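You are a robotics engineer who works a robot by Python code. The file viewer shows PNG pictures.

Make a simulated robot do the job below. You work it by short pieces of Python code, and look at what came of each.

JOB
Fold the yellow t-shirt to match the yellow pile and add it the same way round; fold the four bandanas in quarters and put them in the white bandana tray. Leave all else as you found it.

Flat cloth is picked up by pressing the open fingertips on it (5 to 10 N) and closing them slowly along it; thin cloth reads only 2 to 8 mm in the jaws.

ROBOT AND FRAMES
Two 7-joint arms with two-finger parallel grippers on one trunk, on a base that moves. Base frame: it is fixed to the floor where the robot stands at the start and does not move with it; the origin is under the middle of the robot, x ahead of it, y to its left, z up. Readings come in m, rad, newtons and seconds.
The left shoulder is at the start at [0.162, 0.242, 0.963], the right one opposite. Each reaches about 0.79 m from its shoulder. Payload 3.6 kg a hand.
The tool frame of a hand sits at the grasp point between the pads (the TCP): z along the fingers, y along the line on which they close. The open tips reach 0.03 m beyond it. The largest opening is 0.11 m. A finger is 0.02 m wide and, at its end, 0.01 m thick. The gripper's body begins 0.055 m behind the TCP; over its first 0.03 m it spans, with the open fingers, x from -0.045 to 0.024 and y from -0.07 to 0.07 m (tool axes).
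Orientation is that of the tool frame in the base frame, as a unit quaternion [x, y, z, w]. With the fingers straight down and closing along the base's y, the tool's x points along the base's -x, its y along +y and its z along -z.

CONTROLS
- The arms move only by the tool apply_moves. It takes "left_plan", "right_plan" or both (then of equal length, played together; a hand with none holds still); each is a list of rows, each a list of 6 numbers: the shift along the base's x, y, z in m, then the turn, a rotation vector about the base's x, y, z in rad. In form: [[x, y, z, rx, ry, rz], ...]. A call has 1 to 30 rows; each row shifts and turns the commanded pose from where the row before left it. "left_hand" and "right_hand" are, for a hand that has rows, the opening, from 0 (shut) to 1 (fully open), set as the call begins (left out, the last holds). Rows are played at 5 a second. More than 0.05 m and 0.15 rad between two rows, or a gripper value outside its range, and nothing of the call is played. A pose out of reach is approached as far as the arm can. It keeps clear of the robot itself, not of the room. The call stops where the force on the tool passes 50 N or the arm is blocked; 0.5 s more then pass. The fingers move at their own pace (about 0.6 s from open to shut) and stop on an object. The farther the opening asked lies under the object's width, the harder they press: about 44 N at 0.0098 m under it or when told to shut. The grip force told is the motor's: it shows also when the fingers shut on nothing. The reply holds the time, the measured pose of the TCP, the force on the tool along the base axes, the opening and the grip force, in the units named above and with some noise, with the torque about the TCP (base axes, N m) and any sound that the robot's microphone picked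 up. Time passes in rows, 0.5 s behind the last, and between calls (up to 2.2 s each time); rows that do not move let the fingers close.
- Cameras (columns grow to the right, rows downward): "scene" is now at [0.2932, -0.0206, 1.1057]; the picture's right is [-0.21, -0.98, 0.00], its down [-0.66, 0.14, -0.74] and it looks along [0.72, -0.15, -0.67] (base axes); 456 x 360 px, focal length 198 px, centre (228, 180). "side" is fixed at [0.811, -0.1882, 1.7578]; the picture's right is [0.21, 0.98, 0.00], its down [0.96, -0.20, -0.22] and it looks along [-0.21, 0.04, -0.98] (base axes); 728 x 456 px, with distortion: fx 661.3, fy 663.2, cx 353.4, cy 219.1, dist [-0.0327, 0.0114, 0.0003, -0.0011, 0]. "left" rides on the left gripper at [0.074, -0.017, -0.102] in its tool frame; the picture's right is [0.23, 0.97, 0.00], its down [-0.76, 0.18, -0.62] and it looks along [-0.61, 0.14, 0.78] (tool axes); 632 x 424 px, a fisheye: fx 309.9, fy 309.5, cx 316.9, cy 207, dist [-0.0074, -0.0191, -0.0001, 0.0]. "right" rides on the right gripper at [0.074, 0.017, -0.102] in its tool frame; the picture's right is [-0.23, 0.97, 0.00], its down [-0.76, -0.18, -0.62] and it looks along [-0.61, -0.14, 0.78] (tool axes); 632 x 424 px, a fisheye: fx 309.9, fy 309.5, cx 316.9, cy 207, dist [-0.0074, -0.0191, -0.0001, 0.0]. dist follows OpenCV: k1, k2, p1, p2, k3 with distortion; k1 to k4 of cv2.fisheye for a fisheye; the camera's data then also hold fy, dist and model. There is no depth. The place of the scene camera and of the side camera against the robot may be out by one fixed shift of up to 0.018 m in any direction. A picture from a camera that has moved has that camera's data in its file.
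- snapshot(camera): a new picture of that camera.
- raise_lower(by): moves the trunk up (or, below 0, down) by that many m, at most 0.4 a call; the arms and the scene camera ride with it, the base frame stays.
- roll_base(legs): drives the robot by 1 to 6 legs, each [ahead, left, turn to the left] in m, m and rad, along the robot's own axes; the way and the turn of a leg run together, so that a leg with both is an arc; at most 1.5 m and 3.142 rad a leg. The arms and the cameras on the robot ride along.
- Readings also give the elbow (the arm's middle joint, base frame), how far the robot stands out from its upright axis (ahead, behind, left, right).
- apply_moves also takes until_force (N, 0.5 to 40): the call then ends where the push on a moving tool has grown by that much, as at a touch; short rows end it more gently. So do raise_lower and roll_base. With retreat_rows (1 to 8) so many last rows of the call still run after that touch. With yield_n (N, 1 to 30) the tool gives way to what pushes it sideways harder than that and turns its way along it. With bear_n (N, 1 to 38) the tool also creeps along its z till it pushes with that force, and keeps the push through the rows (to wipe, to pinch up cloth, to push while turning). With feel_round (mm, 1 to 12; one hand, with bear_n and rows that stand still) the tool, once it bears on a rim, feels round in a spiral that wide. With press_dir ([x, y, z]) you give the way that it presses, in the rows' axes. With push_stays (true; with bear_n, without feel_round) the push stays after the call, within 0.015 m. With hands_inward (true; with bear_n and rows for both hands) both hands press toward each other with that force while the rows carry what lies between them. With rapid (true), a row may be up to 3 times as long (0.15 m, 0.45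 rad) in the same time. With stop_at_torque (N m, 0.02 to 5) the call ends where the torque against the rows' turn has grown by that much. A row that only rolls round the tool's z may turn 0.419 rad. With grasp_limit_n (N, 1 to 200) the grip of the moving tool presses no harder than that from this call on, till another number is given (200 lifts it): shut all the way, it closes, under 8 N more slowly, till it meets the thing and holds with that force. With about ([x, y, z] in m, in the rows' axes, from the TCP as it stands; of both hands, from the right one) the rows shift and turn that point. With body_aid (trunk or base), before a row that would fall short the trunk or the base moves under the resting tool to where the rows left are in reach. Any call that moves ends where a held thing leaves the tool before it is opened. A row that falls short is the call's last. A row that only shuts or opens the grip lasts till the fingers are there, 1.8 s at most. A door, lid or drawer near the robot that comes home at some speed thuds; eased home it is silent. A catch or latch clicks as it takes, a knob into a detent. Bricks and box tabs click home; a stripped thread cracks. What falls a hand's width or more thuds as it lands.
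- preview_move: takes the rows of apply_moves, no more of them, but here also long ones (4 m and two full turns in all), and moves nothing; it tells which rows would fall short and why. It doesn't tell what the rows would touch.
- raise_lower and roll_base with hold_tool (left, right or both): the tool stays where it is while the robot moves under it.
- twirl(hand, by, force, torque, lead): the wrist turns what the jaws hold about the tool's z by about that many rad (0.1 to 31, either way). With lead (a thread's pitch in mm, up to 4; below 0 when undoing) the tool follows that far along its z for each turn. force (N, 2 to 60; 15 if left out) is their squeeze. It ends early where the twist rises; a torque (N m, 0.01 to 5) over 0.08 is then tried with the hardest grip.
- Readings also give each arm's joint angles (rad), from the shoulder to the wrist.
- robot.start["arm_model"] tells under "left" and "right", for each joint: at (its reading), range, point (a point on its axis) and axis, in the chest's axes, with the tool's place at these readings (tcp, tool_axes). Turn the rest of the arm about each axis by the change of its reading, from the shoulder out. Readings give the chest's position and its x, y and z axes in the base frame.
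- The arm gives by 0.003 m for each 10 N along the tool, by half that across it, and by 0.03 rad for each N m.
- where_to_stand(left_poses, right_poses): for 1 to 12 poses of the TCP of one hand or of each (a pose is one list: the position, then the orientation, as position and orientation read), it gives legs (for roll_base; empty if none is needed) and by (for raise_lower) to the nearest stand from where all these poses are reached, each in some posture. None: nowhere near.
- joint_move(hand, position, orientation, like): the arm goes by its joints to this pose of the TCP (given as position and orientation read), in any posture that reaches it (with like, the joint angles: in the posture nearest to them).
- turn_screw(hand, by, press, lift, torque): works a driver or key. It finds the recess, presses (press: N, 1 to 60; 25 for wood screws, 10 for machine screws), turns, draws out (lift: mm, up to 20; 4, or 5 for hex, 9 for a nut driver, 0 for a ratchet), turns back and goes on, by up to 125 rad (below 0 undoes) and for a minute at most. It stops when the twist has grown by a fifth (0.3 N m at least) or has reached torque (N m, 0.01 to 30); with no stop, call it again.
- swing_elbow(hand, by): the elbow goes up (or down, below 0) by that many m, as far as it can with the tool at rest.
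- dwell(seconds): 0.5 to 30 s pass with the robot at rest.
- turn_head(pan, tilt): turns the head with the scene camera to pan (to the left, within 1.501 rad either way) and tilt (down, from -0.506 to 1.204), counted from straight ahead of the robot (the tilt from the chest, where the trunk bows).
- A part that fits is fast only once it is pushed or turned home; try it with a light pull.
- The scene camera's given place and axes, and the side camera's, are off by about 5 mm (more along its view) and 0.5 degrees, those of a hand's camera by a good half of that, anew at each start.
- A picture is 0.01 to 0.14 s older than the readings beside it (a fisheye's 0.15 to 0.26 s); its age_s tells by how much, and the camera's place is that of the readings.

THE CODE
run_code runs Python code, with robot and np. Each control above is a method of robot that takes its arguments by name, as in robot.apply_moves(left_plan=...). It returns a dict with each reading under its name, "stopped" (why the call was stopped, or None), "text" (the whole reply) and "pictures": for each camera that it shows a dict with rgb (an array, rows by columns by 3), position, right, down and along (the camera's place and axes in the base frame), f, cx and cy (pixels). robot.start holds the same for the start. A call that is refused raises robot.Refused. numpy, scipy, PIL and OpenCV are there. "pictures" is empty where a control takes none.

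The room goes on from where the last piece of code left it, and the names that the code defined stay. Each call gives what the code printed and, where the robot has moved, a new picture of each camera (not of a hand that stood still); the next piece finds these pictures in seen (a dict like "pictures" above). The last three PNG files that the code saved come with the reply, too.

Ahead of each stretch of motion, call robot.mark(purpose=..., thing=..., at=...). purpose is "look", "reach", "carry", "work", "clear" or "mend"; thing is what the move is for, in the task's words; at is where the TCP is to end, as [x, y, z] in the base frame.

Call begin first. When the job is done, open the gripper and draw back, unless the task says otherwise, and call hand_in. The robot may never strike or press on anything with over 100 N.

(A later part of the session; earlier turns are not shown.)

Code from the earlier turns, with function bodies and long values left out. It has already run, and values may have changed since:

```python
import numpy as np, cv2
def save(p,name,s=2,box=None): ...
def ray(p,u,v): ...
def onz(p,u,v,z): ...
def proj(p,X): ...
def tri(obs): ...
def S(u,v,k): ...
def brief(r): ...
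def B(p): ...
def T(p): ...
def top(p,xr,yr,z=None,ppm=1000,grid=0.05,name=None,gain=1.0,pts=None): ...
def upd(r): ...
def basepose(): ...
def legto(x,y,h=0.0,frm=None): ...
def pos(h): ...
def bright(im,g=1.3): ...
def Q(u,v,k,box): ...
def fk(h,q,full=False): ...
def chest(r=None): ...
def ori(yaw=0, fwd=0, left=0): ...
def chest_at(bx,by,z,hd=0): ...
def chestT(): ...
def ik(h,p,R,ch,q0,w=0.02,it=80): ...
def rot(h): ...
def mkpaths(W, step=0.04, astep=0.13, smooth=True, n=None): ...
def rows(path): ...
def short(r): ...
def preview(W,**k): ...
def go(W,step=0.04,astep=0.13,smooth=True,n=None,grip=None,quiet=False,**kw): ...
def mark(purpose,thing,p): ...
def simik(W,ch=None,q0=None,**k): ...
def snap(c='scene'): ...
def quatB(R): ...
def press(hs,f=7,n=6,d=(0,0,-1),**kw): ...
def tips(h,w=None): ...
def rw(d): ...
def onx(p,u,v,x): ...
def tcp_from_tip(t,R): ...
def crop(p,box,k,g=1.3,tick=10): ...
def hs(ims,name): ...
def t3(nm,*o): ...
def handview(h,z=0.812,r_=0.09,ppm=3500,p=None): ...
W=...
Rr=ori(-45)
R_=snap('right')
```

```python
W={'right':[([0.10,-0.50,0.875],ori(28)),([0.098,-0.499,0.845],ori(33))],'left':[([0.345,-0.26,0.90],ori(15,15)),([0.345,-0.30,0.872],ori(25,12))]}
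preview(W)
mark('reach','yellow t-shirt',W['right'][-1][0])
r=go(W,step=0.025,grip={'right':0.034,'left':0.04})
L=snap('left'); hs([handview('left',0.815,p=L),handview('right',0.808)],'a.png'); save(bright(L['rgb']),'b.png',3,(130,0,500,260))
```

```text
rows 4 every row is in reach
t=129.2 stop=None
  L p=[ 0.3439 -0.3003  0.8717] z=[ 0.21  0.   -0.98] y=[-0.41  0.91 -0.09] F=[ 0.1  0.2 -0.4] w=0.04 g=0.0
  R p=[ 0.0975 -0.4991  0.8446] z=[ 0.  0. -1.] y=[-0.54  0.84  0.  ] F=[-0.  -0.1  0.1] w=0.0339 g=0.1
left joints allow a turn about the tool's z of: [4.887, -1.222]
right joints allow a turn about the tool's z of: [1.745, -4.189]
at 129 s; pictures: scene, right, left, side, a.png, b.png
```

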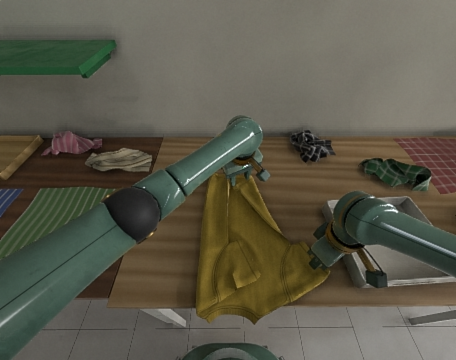

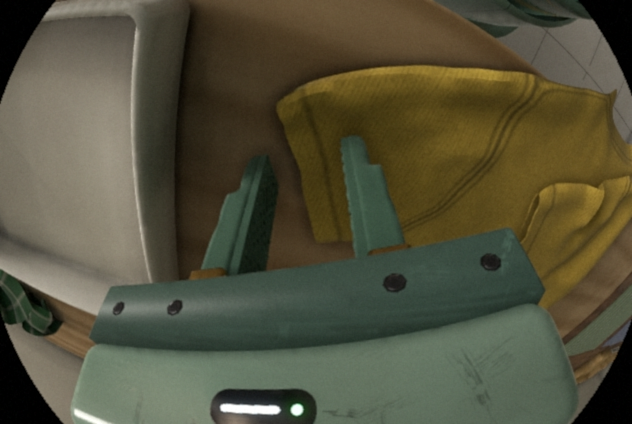

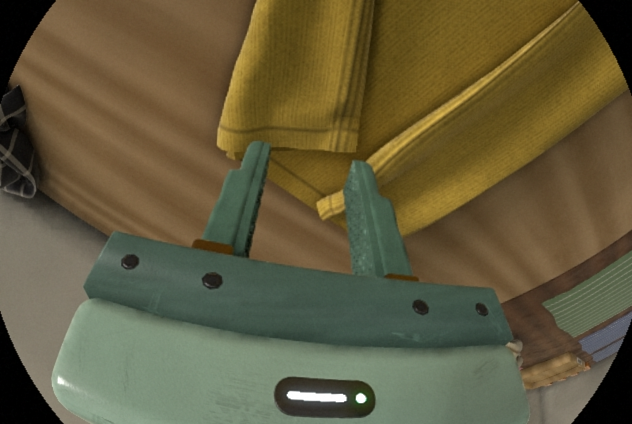

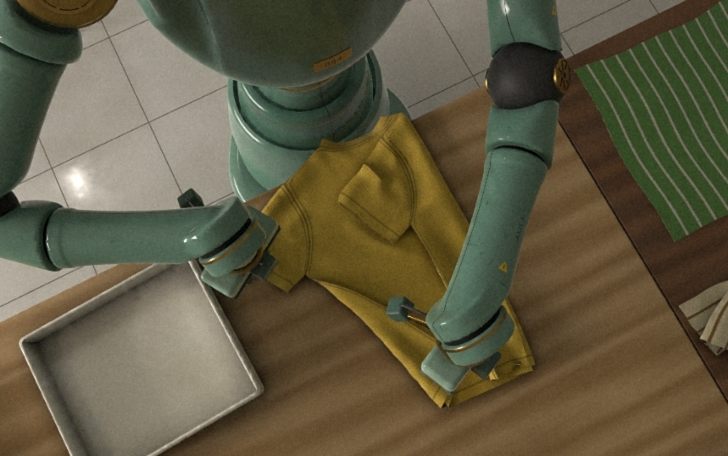

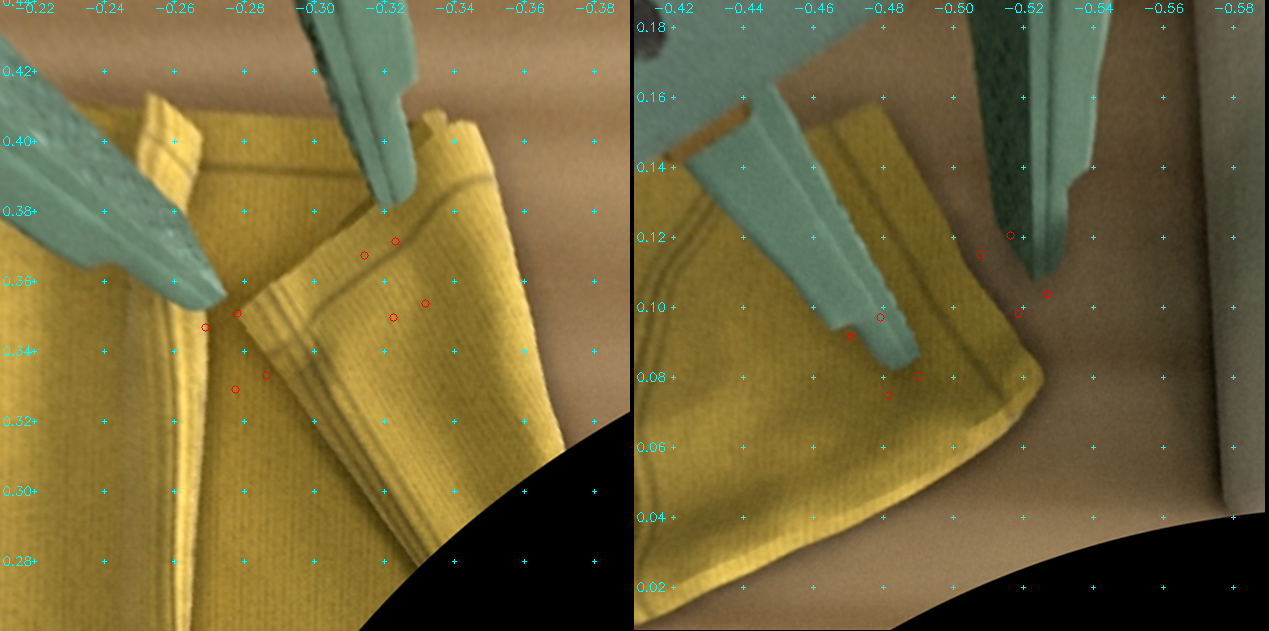

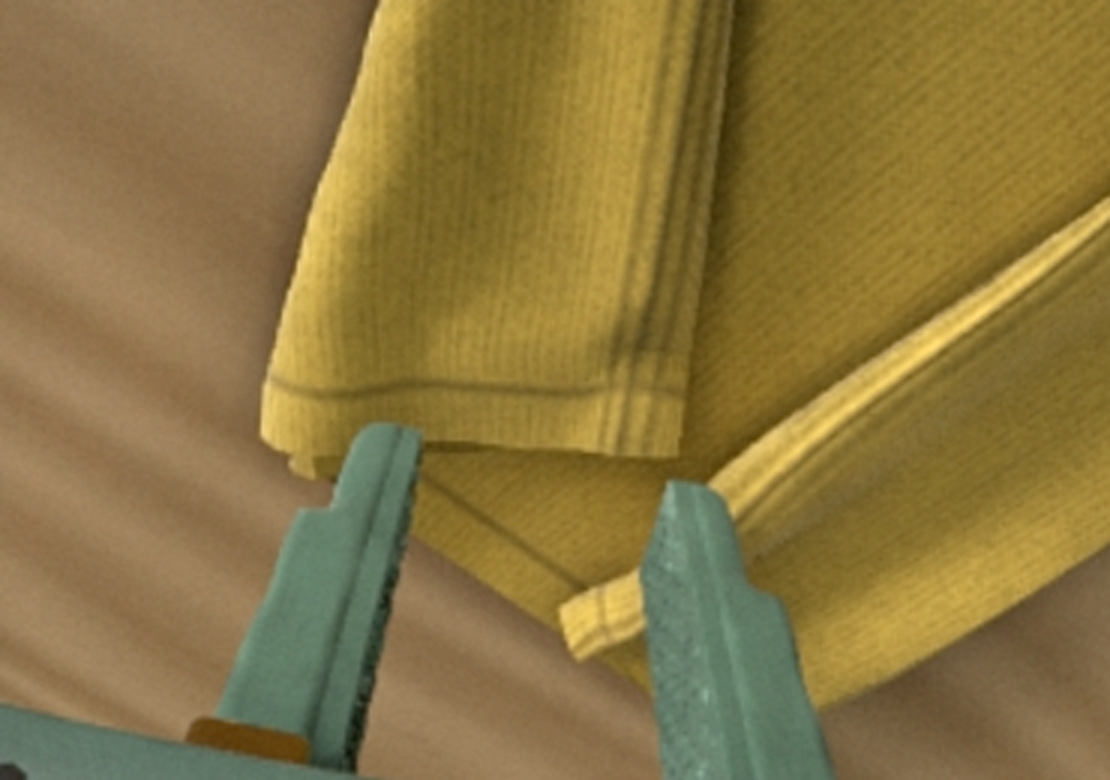

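```python
def pinch(sh,f=7,n=4,lim=7,npress=5):
    # sh: {hand: shift (table frame) made while the fingers close}
    r=upd(robot.apply_moves(**{h+'_plan':[[0]*6]*npress for h in sh},bear_n=f,press_dir=[0,0,-1]))
    print('press',[(h,round(pos(h)[2],4),r[h+'_contact_force'][2]) for h in sh],r['stopped'])
    a={}
    for h,d in sh.items(): a[h+'_plan']=[rw(np.array(d)/n)]*n+[[0]*6]*2; a[h+'_hand']=0
    r=upd(robot.apply_moves(**a,bear_n=f,press_dir=[0,0,-1],grasp_limit_n=lim)); short(r); return r
r=pinch({'right':0.010*rot('right')[:,1]},n=3)
```

```text
press [('right', np.float64(0.8339), 3.4)] None
t=132.4 stop=None
  L p=[ 0.3442 -0.3003  0.8722] z=[ 0.21  0.   -0.98] y=[-0.41  0.91 -0.09] F=[ 0.4  0.1 -0.2] w=0.04 g=0.1
  R p=[ 0.0914 -0.4899  0.8337] z=[ 0.    0.01 -1.  ] y=[-0.55  0.84  0.  ] F=[-0.6  0.6  6.4] w=0.0099 g=0.6
right joints allow a turn about the tool's z of: [1.745, -4.189]
at 133 s; pictures: scene, right, side
```

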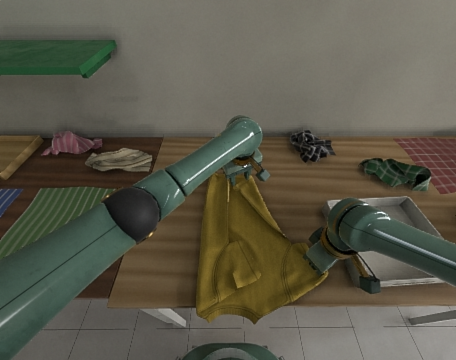

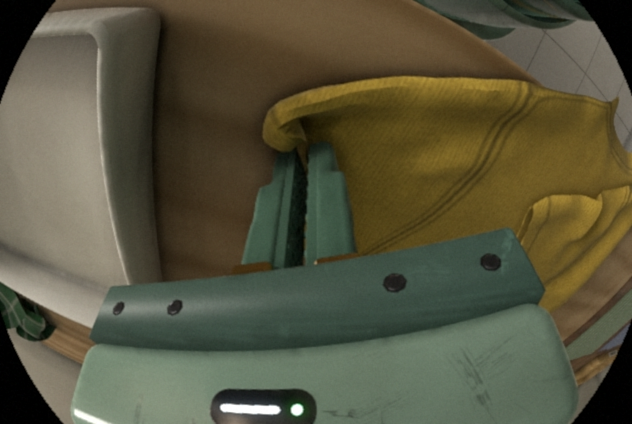

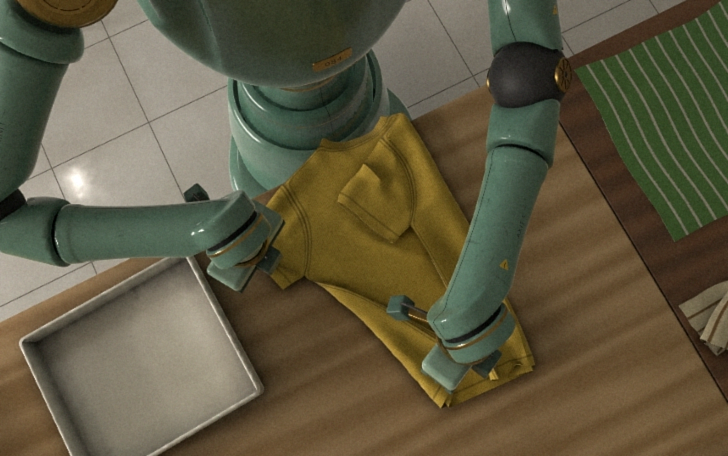

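```python
r=upd(robot.apply_moves(right_plan=[[0]*6],right_hand=0,grasp_limit_n=30)); print(r['right_gripper_width'],r['right_grip_force'])
W={'right':[([0.091,-0.465,0.885],ori(26)),([0.09,-0.375,0.94],ori(0,0,0)),([0.089,-0.305,0.905],ori(-15,0,-10)),([0.089,-0.272,0.868],ori(-20,0,-15))]}
preview(W,step=0.02)
mark('work','yellow t-shirt',W['right'][-1][0])
r=go(W,step=0.02)
R_=snap('right'); hs([handview('right',0.815,0.12,2600,p=R_),top(snap(),(-0.05,0.45),(-0.45,-0.15),ppm=1600,gain=1.3,z=0.815),top(snap('side'),(-0.05,0.45),(-0.45,-0.15),ppm=1600,gain=1.3,z=0.815)],'a.png')
```

```text
0.0029 27.3
rows 15 every row is in reach
t=136.9 stop=None
  L p=[ 0.3448 -0.3001  0.8719] z=[ 0.21  0.   -0.98] y=[-0.41  0.91 -0.09] F=[ 0.3  0.1 -0.4] w=0.04 g=0.0
  R p=[ 0.0898 -0.2719  0.8652] z=[-0.   -0.26 -0.96] y=[ 0.34  0.91 -0.25] F=[ 0.4 -0.   0.3] w=0.0029 g=26.4
right joints allow a turn about the tool's z of: [0.175, -6.109]
at 137 s; pictures: scene, right, side, a.png
```

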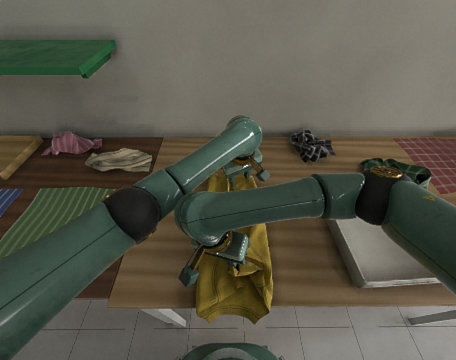

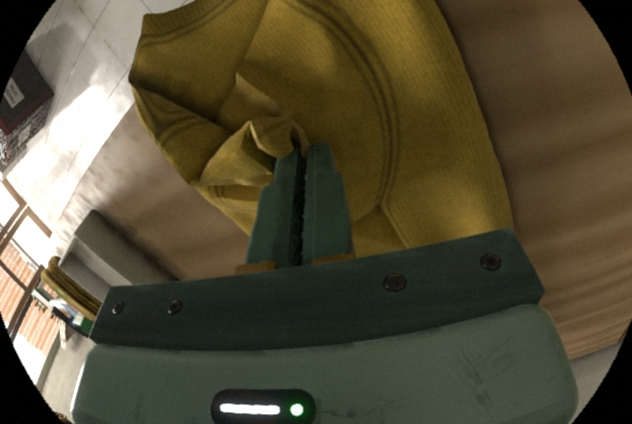

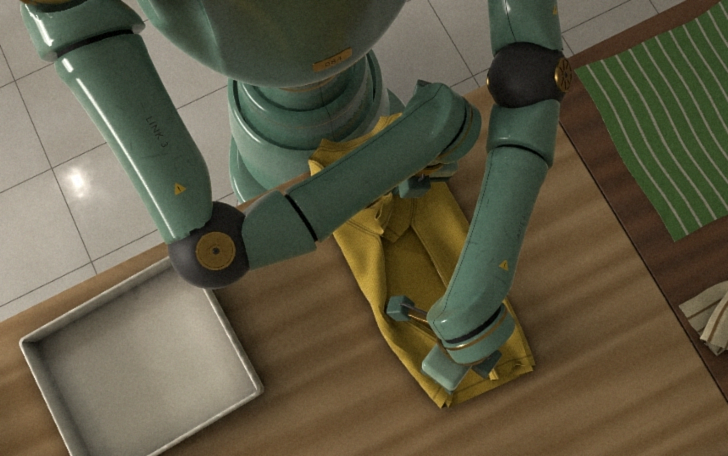

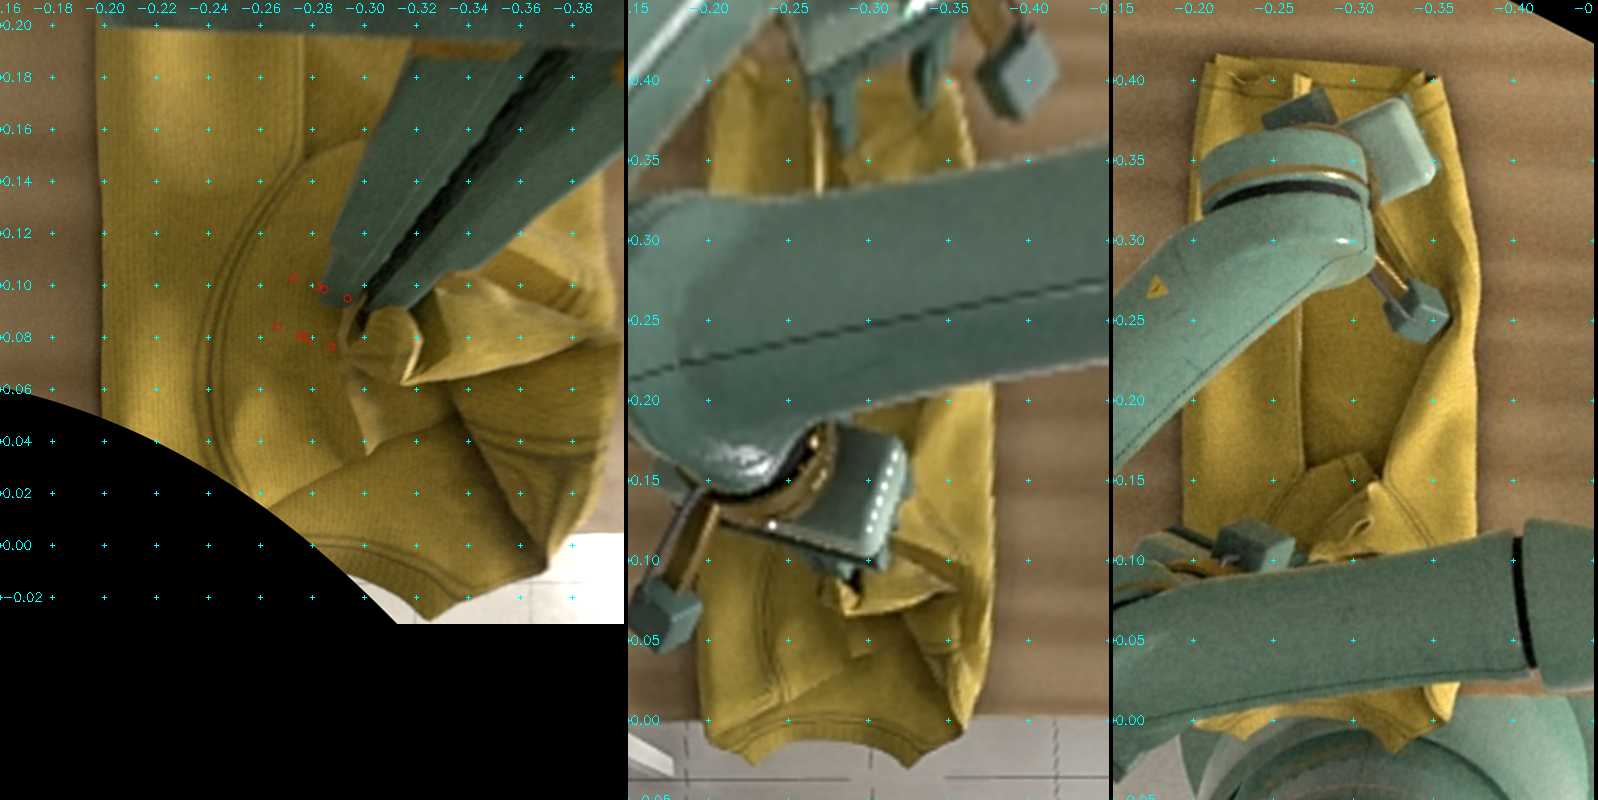

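```python
r=go({'right':[([0.086,-0.255,0.862],ori(-20,0,-18)),([0.084,-0.243,0.853],ori(-20,0,-20))]},step=0.01)
R_=snap('right'); hs([handview('right',0.818,0.14,2400,p=R_),top(snap(),(-0.05,0.45),(-0.45,-0.15),ppm=1600,gain=1.3,z=0.815),top(snap('side'),(-0.05,0.45),(-0.45,-0.15),ppm=1600,gain=1.3,z=0.815)],'a.png')
```

```text
t=137.5 stop=None
  L p=[ 0.3446 -0.3004  0.872 ] z=[ 0.21  0.   -0.98] y=[-0.41  0.91 -0.09] F=[ 0.2  0.1 -0.4] w=0.04 g=0.1
  R p=[ 0.0898 -0.2726  0.8656] z=[-0.   -0.26 -0.97] y=[ 0.34  0.91 -0.24] F=[-0.1  0.2  0.2] w=0.0029 g=26.6
right hand out of reach, approached as far as the arm can: row 1 (row 1: the arm would meet the other arm; short by 0.009 m and 0.017 rad)
right joints allow a turn about the tool's z of: [0.175, -6.109]
  ! right off target by 0.0327
at 138 s; pictures: scene, side, a.png
```

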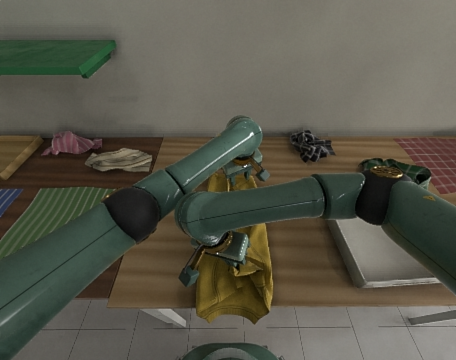

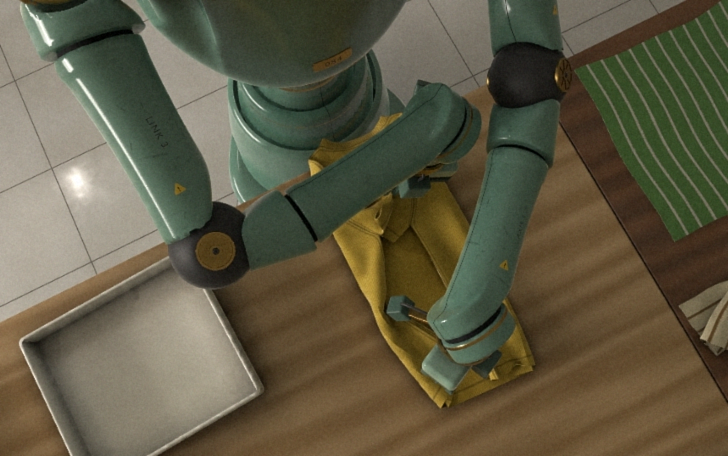

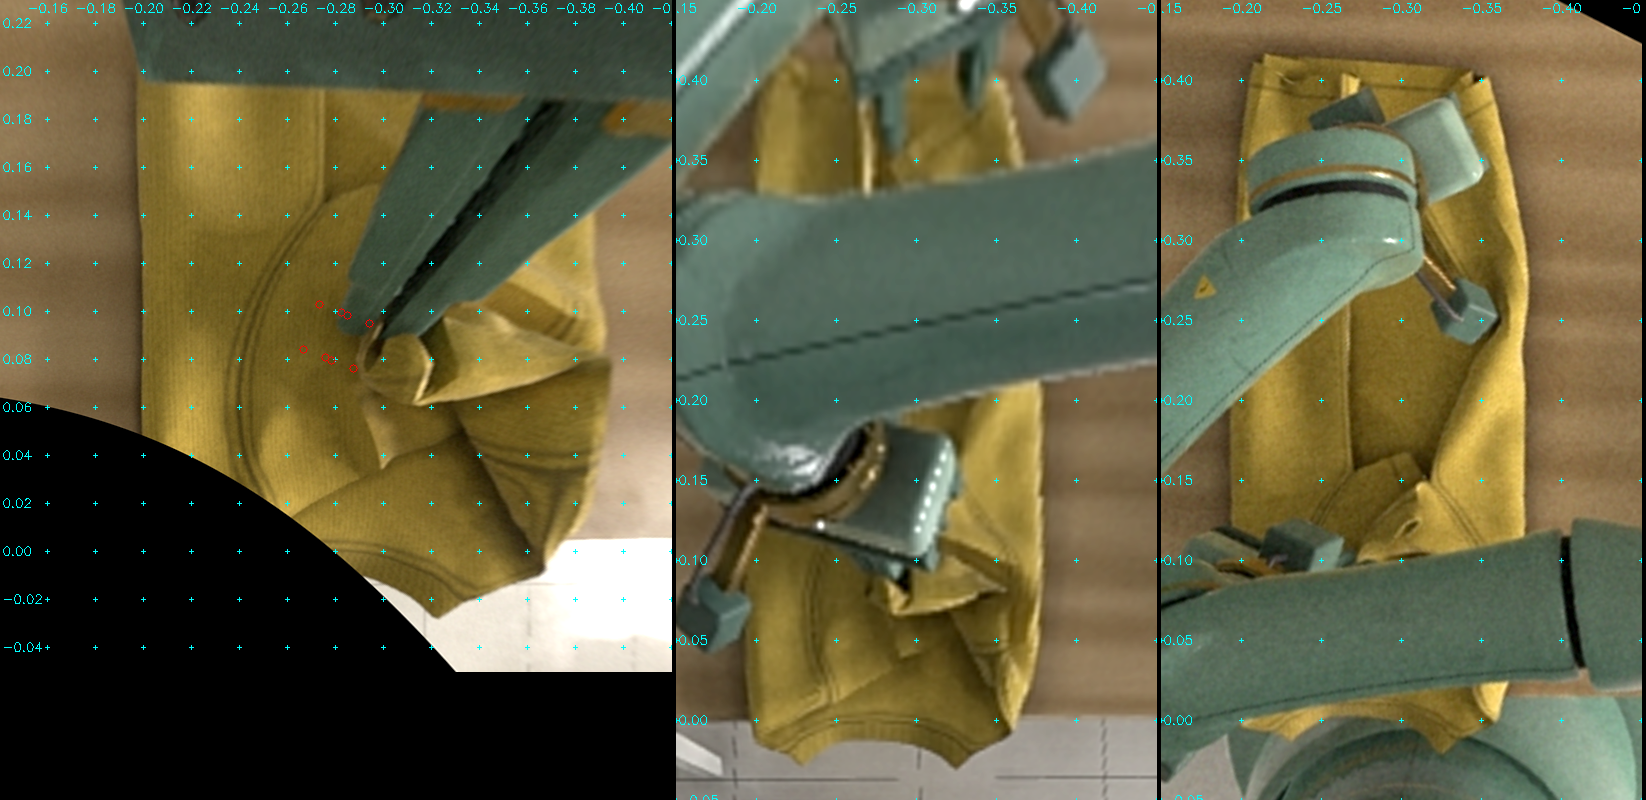

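```python
def tips_at(p,R,w): return np.array([np.array(p)+R@np.array([x,s*(w/2+t),0.03]) for s in (1,-1) for t in (0,0.01) for x in (-0.01,0.01)])
Rl=ori(32,15); w=0.036
c=np.array([0.343,-0.296,0.0]); p=c-0.03*Rl[:,2]; p[2]=0; p[2]=0.8085-tips_at(p,Rl,w)[:,2].min(); print(p,tips_at(p,Rl,w))
W={'left':[(p+[0,0,0.012],Rl),(p,Rl)],'right':[([0.089,-0.275,0.866],ori(-20,0,-8)),([0.089,-0.275,0.866],ori(-20,0,-4))]}
preview(W,step=0.012)
top(snap('left'),(0.28,0.43),(-0.39,-0.22),ppm=4000,z=0.813,grid=0.02,pts=tips_at(p,Rl,w),gain=1.4,name='a.png');
```

```text
[ 0.3352 -0.296   0.8435] [[ 0.342  -0.2754  0.8143]
 [ 0.3256 -0.286   0.8099]
 [ 0.3369 -0.267   0.8129]
 [ 0.3205 -0.2776  0.8085]
 [ 0.3604 -0.306   0.8192]
 [ 0.344  -0.3166  0.8148]
 [ 0.3655 -0.3144  0.8206]
 [ 0.3491 -0.325   0.8162]]
rows 3 every row is in reach
at 138 s; pictures: scene, side, a.png
```

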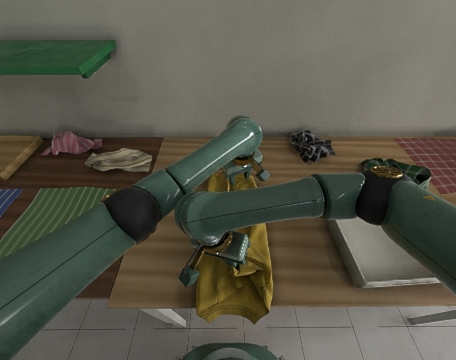

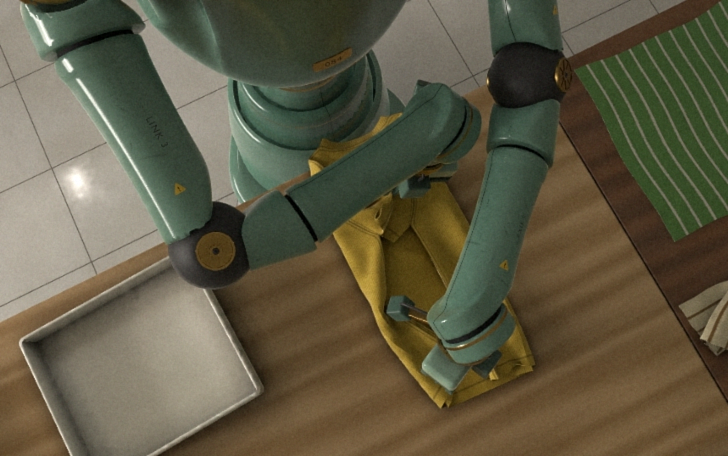

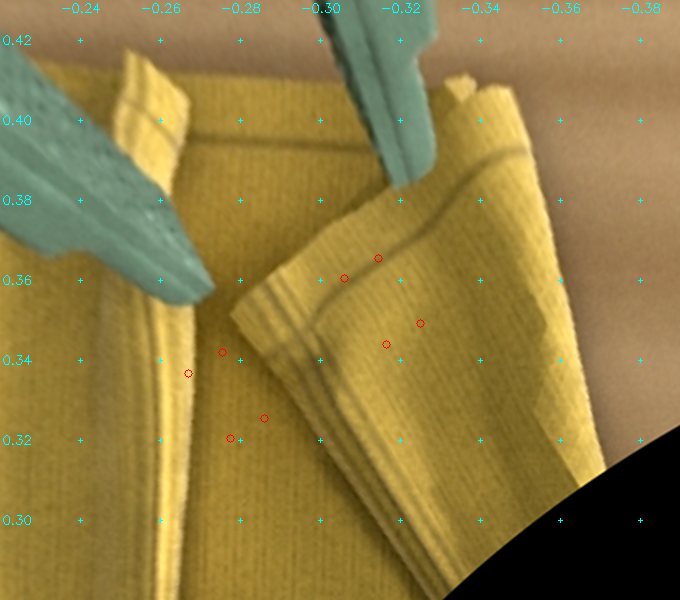

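```python
Rl=ori(32,15,6)
p=c-0.03*Rl[:,2]; p[2]=0; p[2]=0.8085-tips_at(p,Rl,w)[:,2].min(); print(tips_at(p,Rl,w)[:,2])
W={'left':[(p+[0,0,0.012],Rl),(p,Rl)],'right':[([0.089,-0.275,0.866],ori(-20,0,-8)),([0.089,-0.275,0.866],ori(-20,0,-4))]}
mark('mend','yellow t-shirt',p)
r=go(W,step=0.01,grip={'left':w})
r=upd(robot.apply_moves(left_plan=[[0]*6]*3,left_hand=0,grasp_limit_n=30)); short(r)
```

```text
[0.8145 0.809  0.814  0.8085 0.8162 0.8108 0.8167 0.8113]
t=139.2 stop=None
  L p=[ 0.3348 -0.2988  0.841 ] z=[ 0.26  0.11 -0.96] y=[-0.52  0.85 -0.05] F=[ 0.2  0.  -0.3] w=0.036 g=0.0
  R p=[ 0.0889 -0.2752  0.8668] z=[ 0.   -0.07 -1.  ] y=[ 0.34  0.94 -0.07] F=[-0.3 -0.   0. ] w=0.0029 g=26.5
left joints allow a turn about the tool's z of: [5.061, -1.047]
right joints allow a turn about the tool's z of: [0.175, -5.934]
t=141.0 stop=None
  L p=[ 0.3348 -0.2996  0.8418] z=[ 0.25  0.11 -0.96] y=[-0.53  0.85 -0.05] F=[0.7 0.2 0.3] w=0.0029 g=26.5
  R p=[ 0.089  -0.2754  0.8667] z=[ 0.   -0.07 -1.  ] y=[ 0.34  0.94 -0.07] F=[-0.5 -0.1  0. ] w=0.0029 g=27.0
left joints allow a turn about the tool's z of: [5.061, -1.047]
at 141 s; pictures: scene, right, left, side
```

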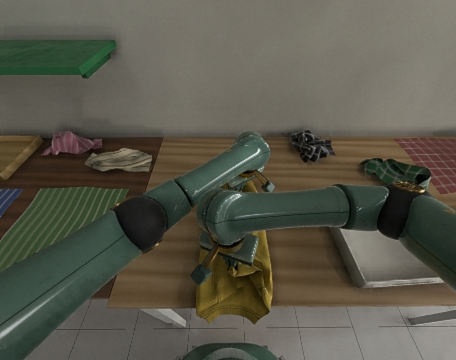

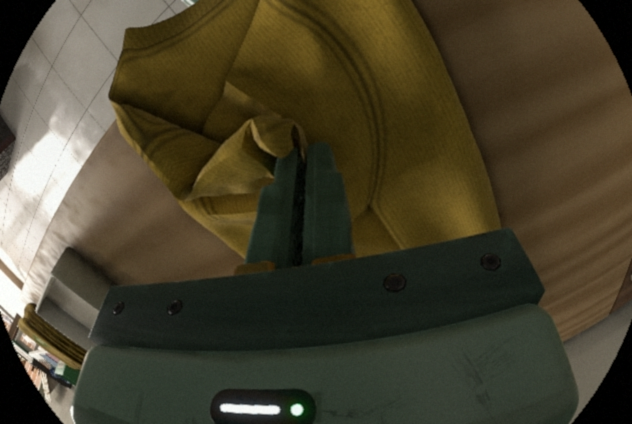

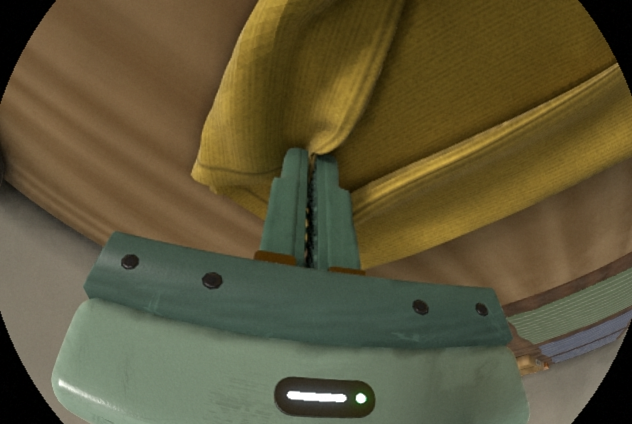

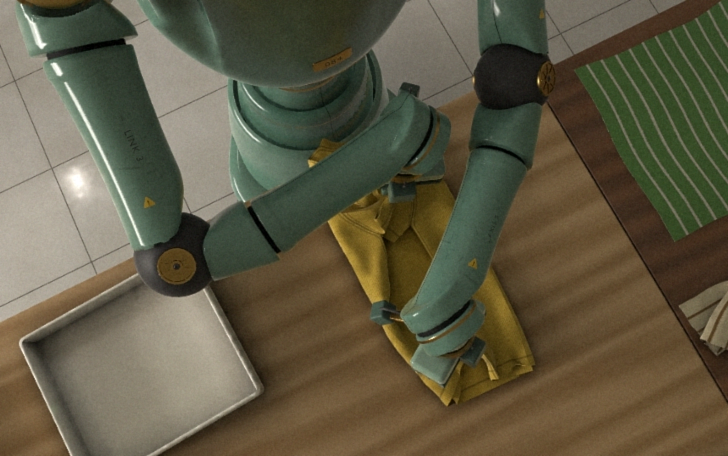

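```python
R2=ori(4,26,-4)
W={'left':[(tcp_from_tip([0.365,-0.314,0.828],ori(18,20,2)),ori(18,20,2)),(tcp_from_tip([0.392,-0.331,0.822],R2),R2)],
   'right':[([0.088,-0.266,0.864],ori(-20,0,-3)),([0.086,-0.252,0.856],ori(-20,0,-2))]}
preview(W,step=0.01)
mark('work','yellow t-shirt',W['left'][-1][0])
r=go(W,step=0.01)
R_=snap('right'); hs([handview('right',0.818,0.14,2400,p=R_),top(snap(),(-0.05,0.45),(-0.45,-0.15),ppm=1600,gain=1.3,z=0.815),top(snap('side'),(-0.05,0.45),(-0.45,-0.15),ppm=1600,gain=1.3,z=0.815)],'a.png')
```

```text
rows 6 every row is in reach
t=142.8 stop=None
  L p=[ 0.3787 -0.328   0.8488] z=[ 0.44 -0.07 -0.89] y=[-0.04  0.99 -0.1 ] F=[-0.2  0.3 -0.2] w=0.0029 g=27.3
  R p=[ 0.0858 -0.2513  0.8558] z=[-0.   -0.04 -1.  ] y=[ 0.35  0.94 -0.04] F=[0.  0.1 0. ] w=0.0029 g=26.9
left joints allow a turn about the tool's z of: [4.363, -1.745]
right joints allow a turn about the tool's z of: [0.349, -5.934]
at 143 s; pictures: scene, right, left, side, a.png
```

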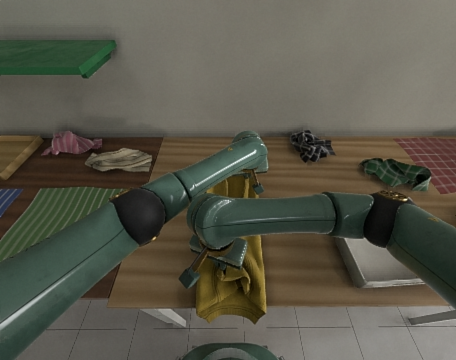

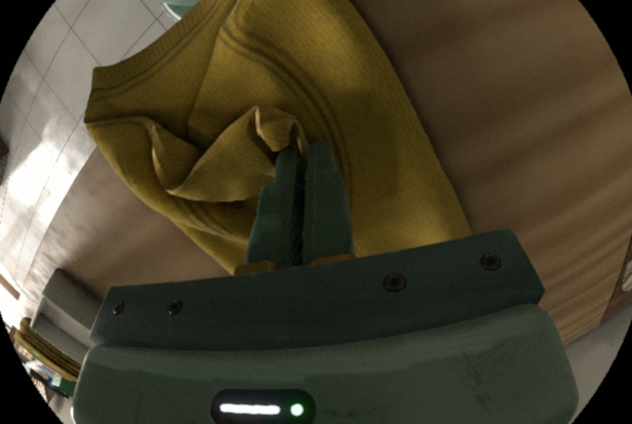

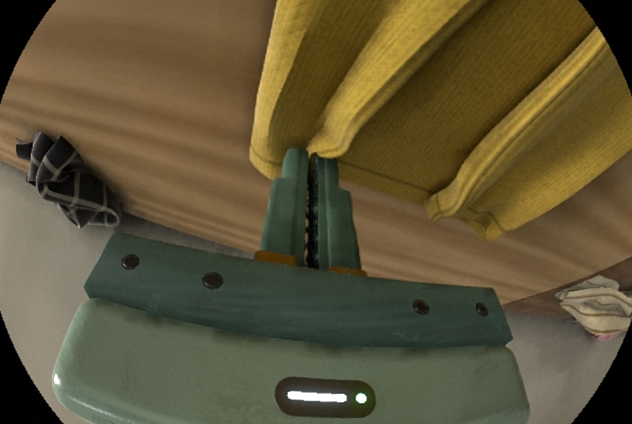

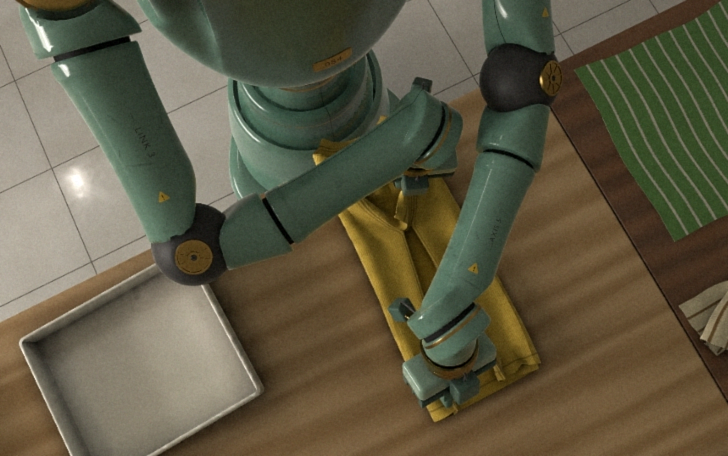

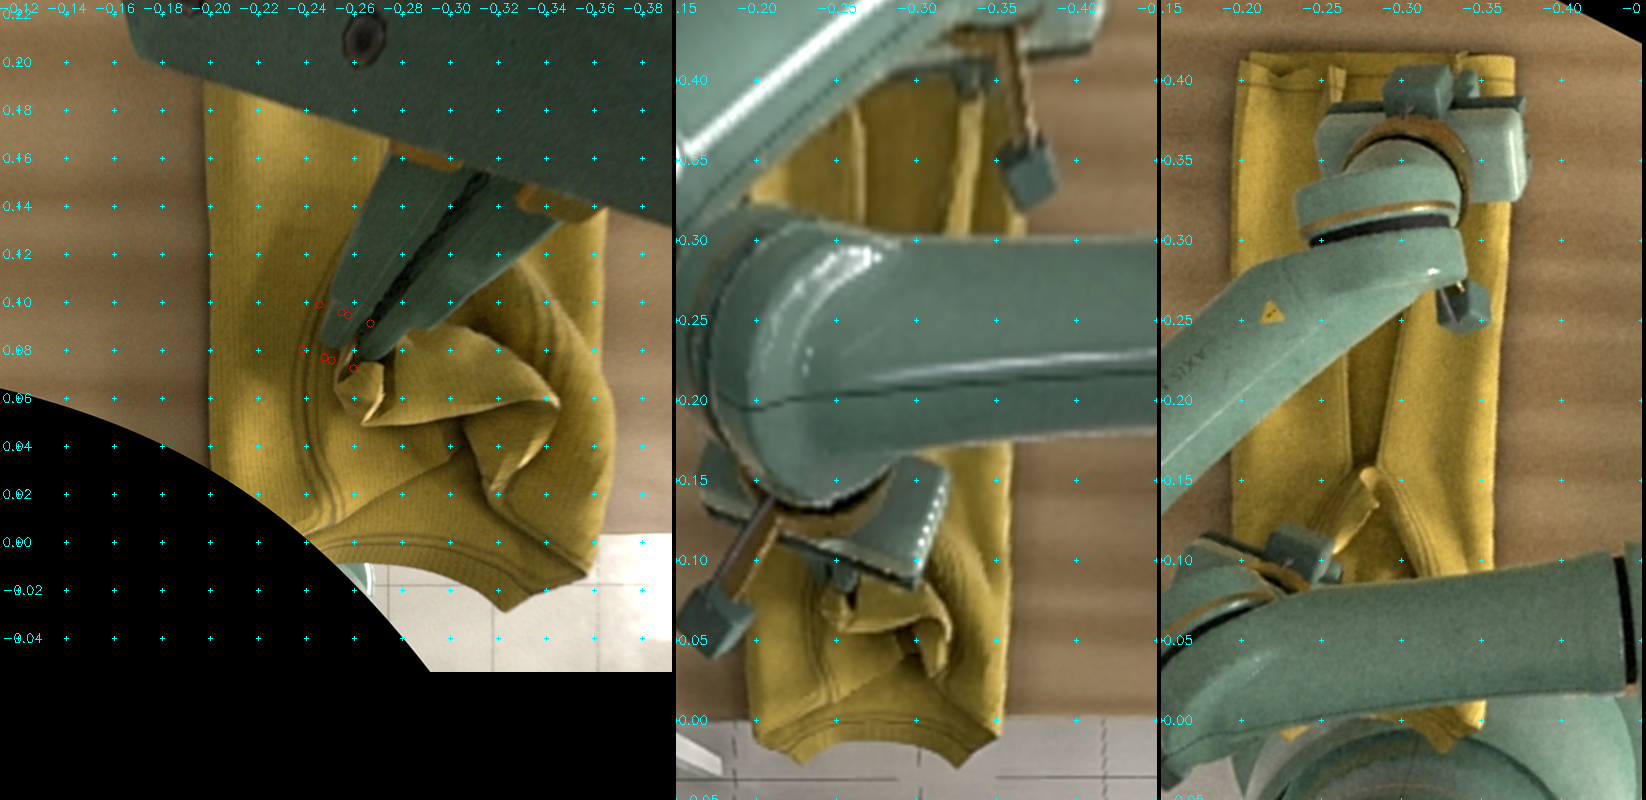

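```python
mark('clear','yellow t-shirt',[0.36,-0.19,0.91])
upd(robot.apply_moves(left_plan=[[0]*6]*2,right_plan=[[0]*6]*2,left_hand=0.22,right_hand=0.2))
pl,pr=pos('left'),pos('right')
W={'left':[(pl+[-0.005,0.02,0.012],R2),([0.365,-0.26,0.90],ori(0,25,-6)),([0.36,-0.19,0.91],ori(0,25,-8))],
   'right':[(pr+[0.002,0.022,0.004],ori(-20,0,-2)),([0.10,-0.25,0.90],ori(-10)),([0.15,-0.33,0.93],ori(0))]}
r=go(W,step=0.022)
SC,SD,L,R_=snap(),snap('side'),snap('left'),snap('right')
hs([top(SC,(-0.05,0.45),(-0.42,-0.15),ppm=1800,gain=1.3,z=0.815),top(SD,(-0.05,0.45),(-0.42,-0.15),ppm=1800,gain=1.3,z=0.815),top(R_,(-0.05,0.45),(-0.42,-0.15),ppm=1800,gain=1.5,z=0.815)],'a.png')
```

```text
t=146.3 stop=None
  L p=[ 0.3605 -0.1906  0.9102] z=[ 0.42 -0.14 -0.9 ] y=[ 0.03  0.99 -0.14] F=[ 0.2  0.4 -0.6] w=0.0238 g=0.1
  R p=[ 0.1499 -0.3303  0.9303] z=[ 0.  0. -1.] y=[-0.  1.  0.] F=[-0.2  0.3 -0.1] w=0.022 g=0.0
left joints allow a turn about the tool's z of: [4.538, -2.094]
right joints allow a turn about the tool's z of: [0.873, -5.585]
at 146 s; pictures: scene, right, left, side, a.png
```

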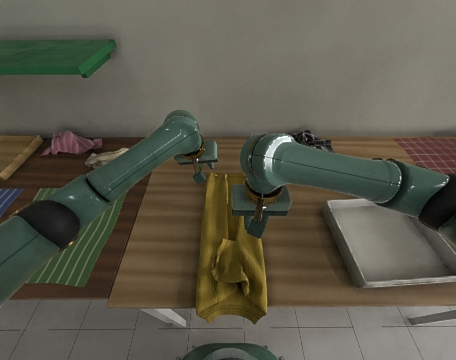

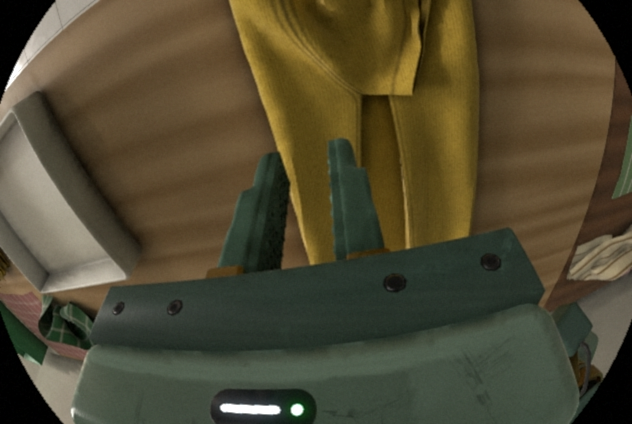

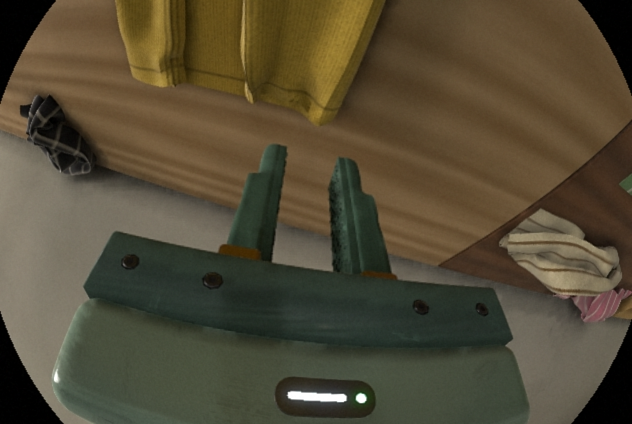

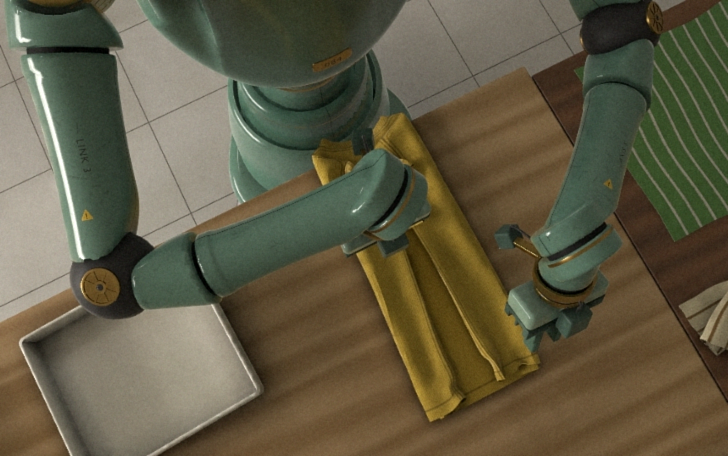

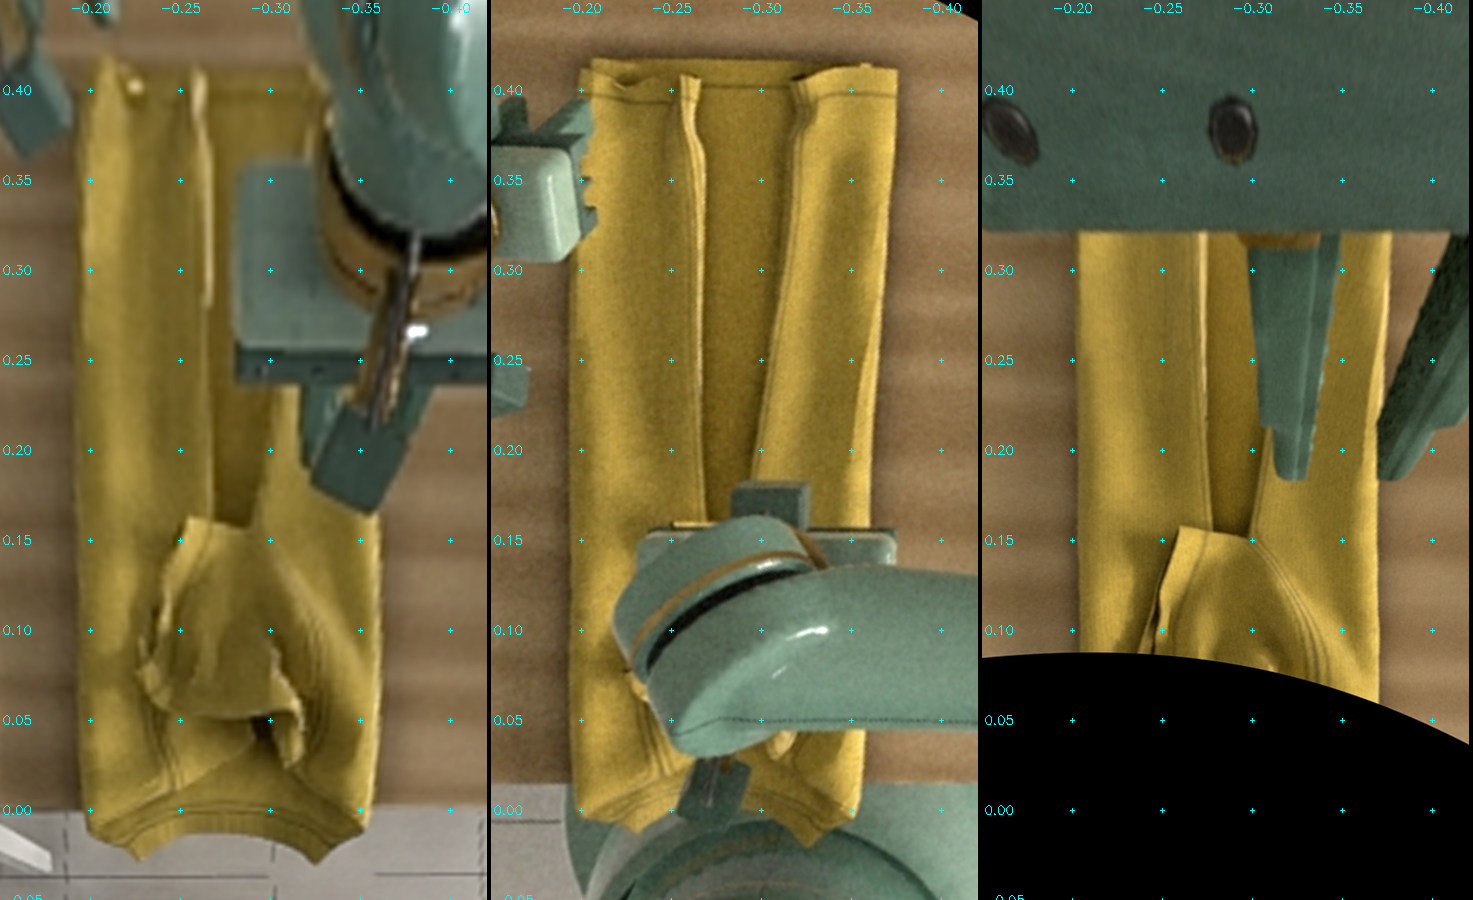

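```python
def contact_pose(c,R,w,z):
    # TCP such that the lowest fingertip corner is at height z and the tips' low edges are centred on c (x,y)
    t=tips_at([0,0,0],R,w); lo=t[np.argsort(t[:,2])[0],2]
    mid=R@np.array([0.01*np.sign(-R[2,0]) if abs(R[2,0])>0.05 else 0,0,0.03])
    return np.array([c[0]-mid[0],c[1]-mid[1],z-lo])
Rl=ori(0,25,-8); Rr=ori(0,25,8); w=0.032
pl=contact_pose([0.388,-0.207],Rl,w,0.818); pr=contact_pose([0.388,-0.367],Rr,w,0.818)
W={'left':[(pl+[-0.005,0.005,0.03],Rl),(pl,Rl)],'right':[([0.33,-0.385,0.91],ori(0,20,8)),(pr,Rr)]}
preview(W)
mark('reach','yellow t-shirt',pl)
r=go(W,step=0.025,grip={'left':w,'right':w})
hs([handview('left',0.812),handview('right',0.812)],'a.png')
```

```text
rows 7 every row is in reach
t=149.0 stop=None
  L p=[ 0.3837 -0.2024  0.8526] z=[ 0.42 -0.14 -0.9 ] y=[ 0.03  0.99 -0.14] F=[ 0.3  0.3 -0.3] w=0.0319 g=0.1
  R p=[ 0.3845 -0.3712  0.8531] z=[ 0.42  0.13 -0.9 ] y=[-0.03  0.99  0.13] F=[-0.1  0.1  0.1] w=0.0319 g=0.1
left joints allow a turn about the tool's z of: [4.363, -2.269]
right joints allow a turn about the tool's z of: [2.443, -4.363]
at 149 s; pictures: scene, right, left, side, a.png
```

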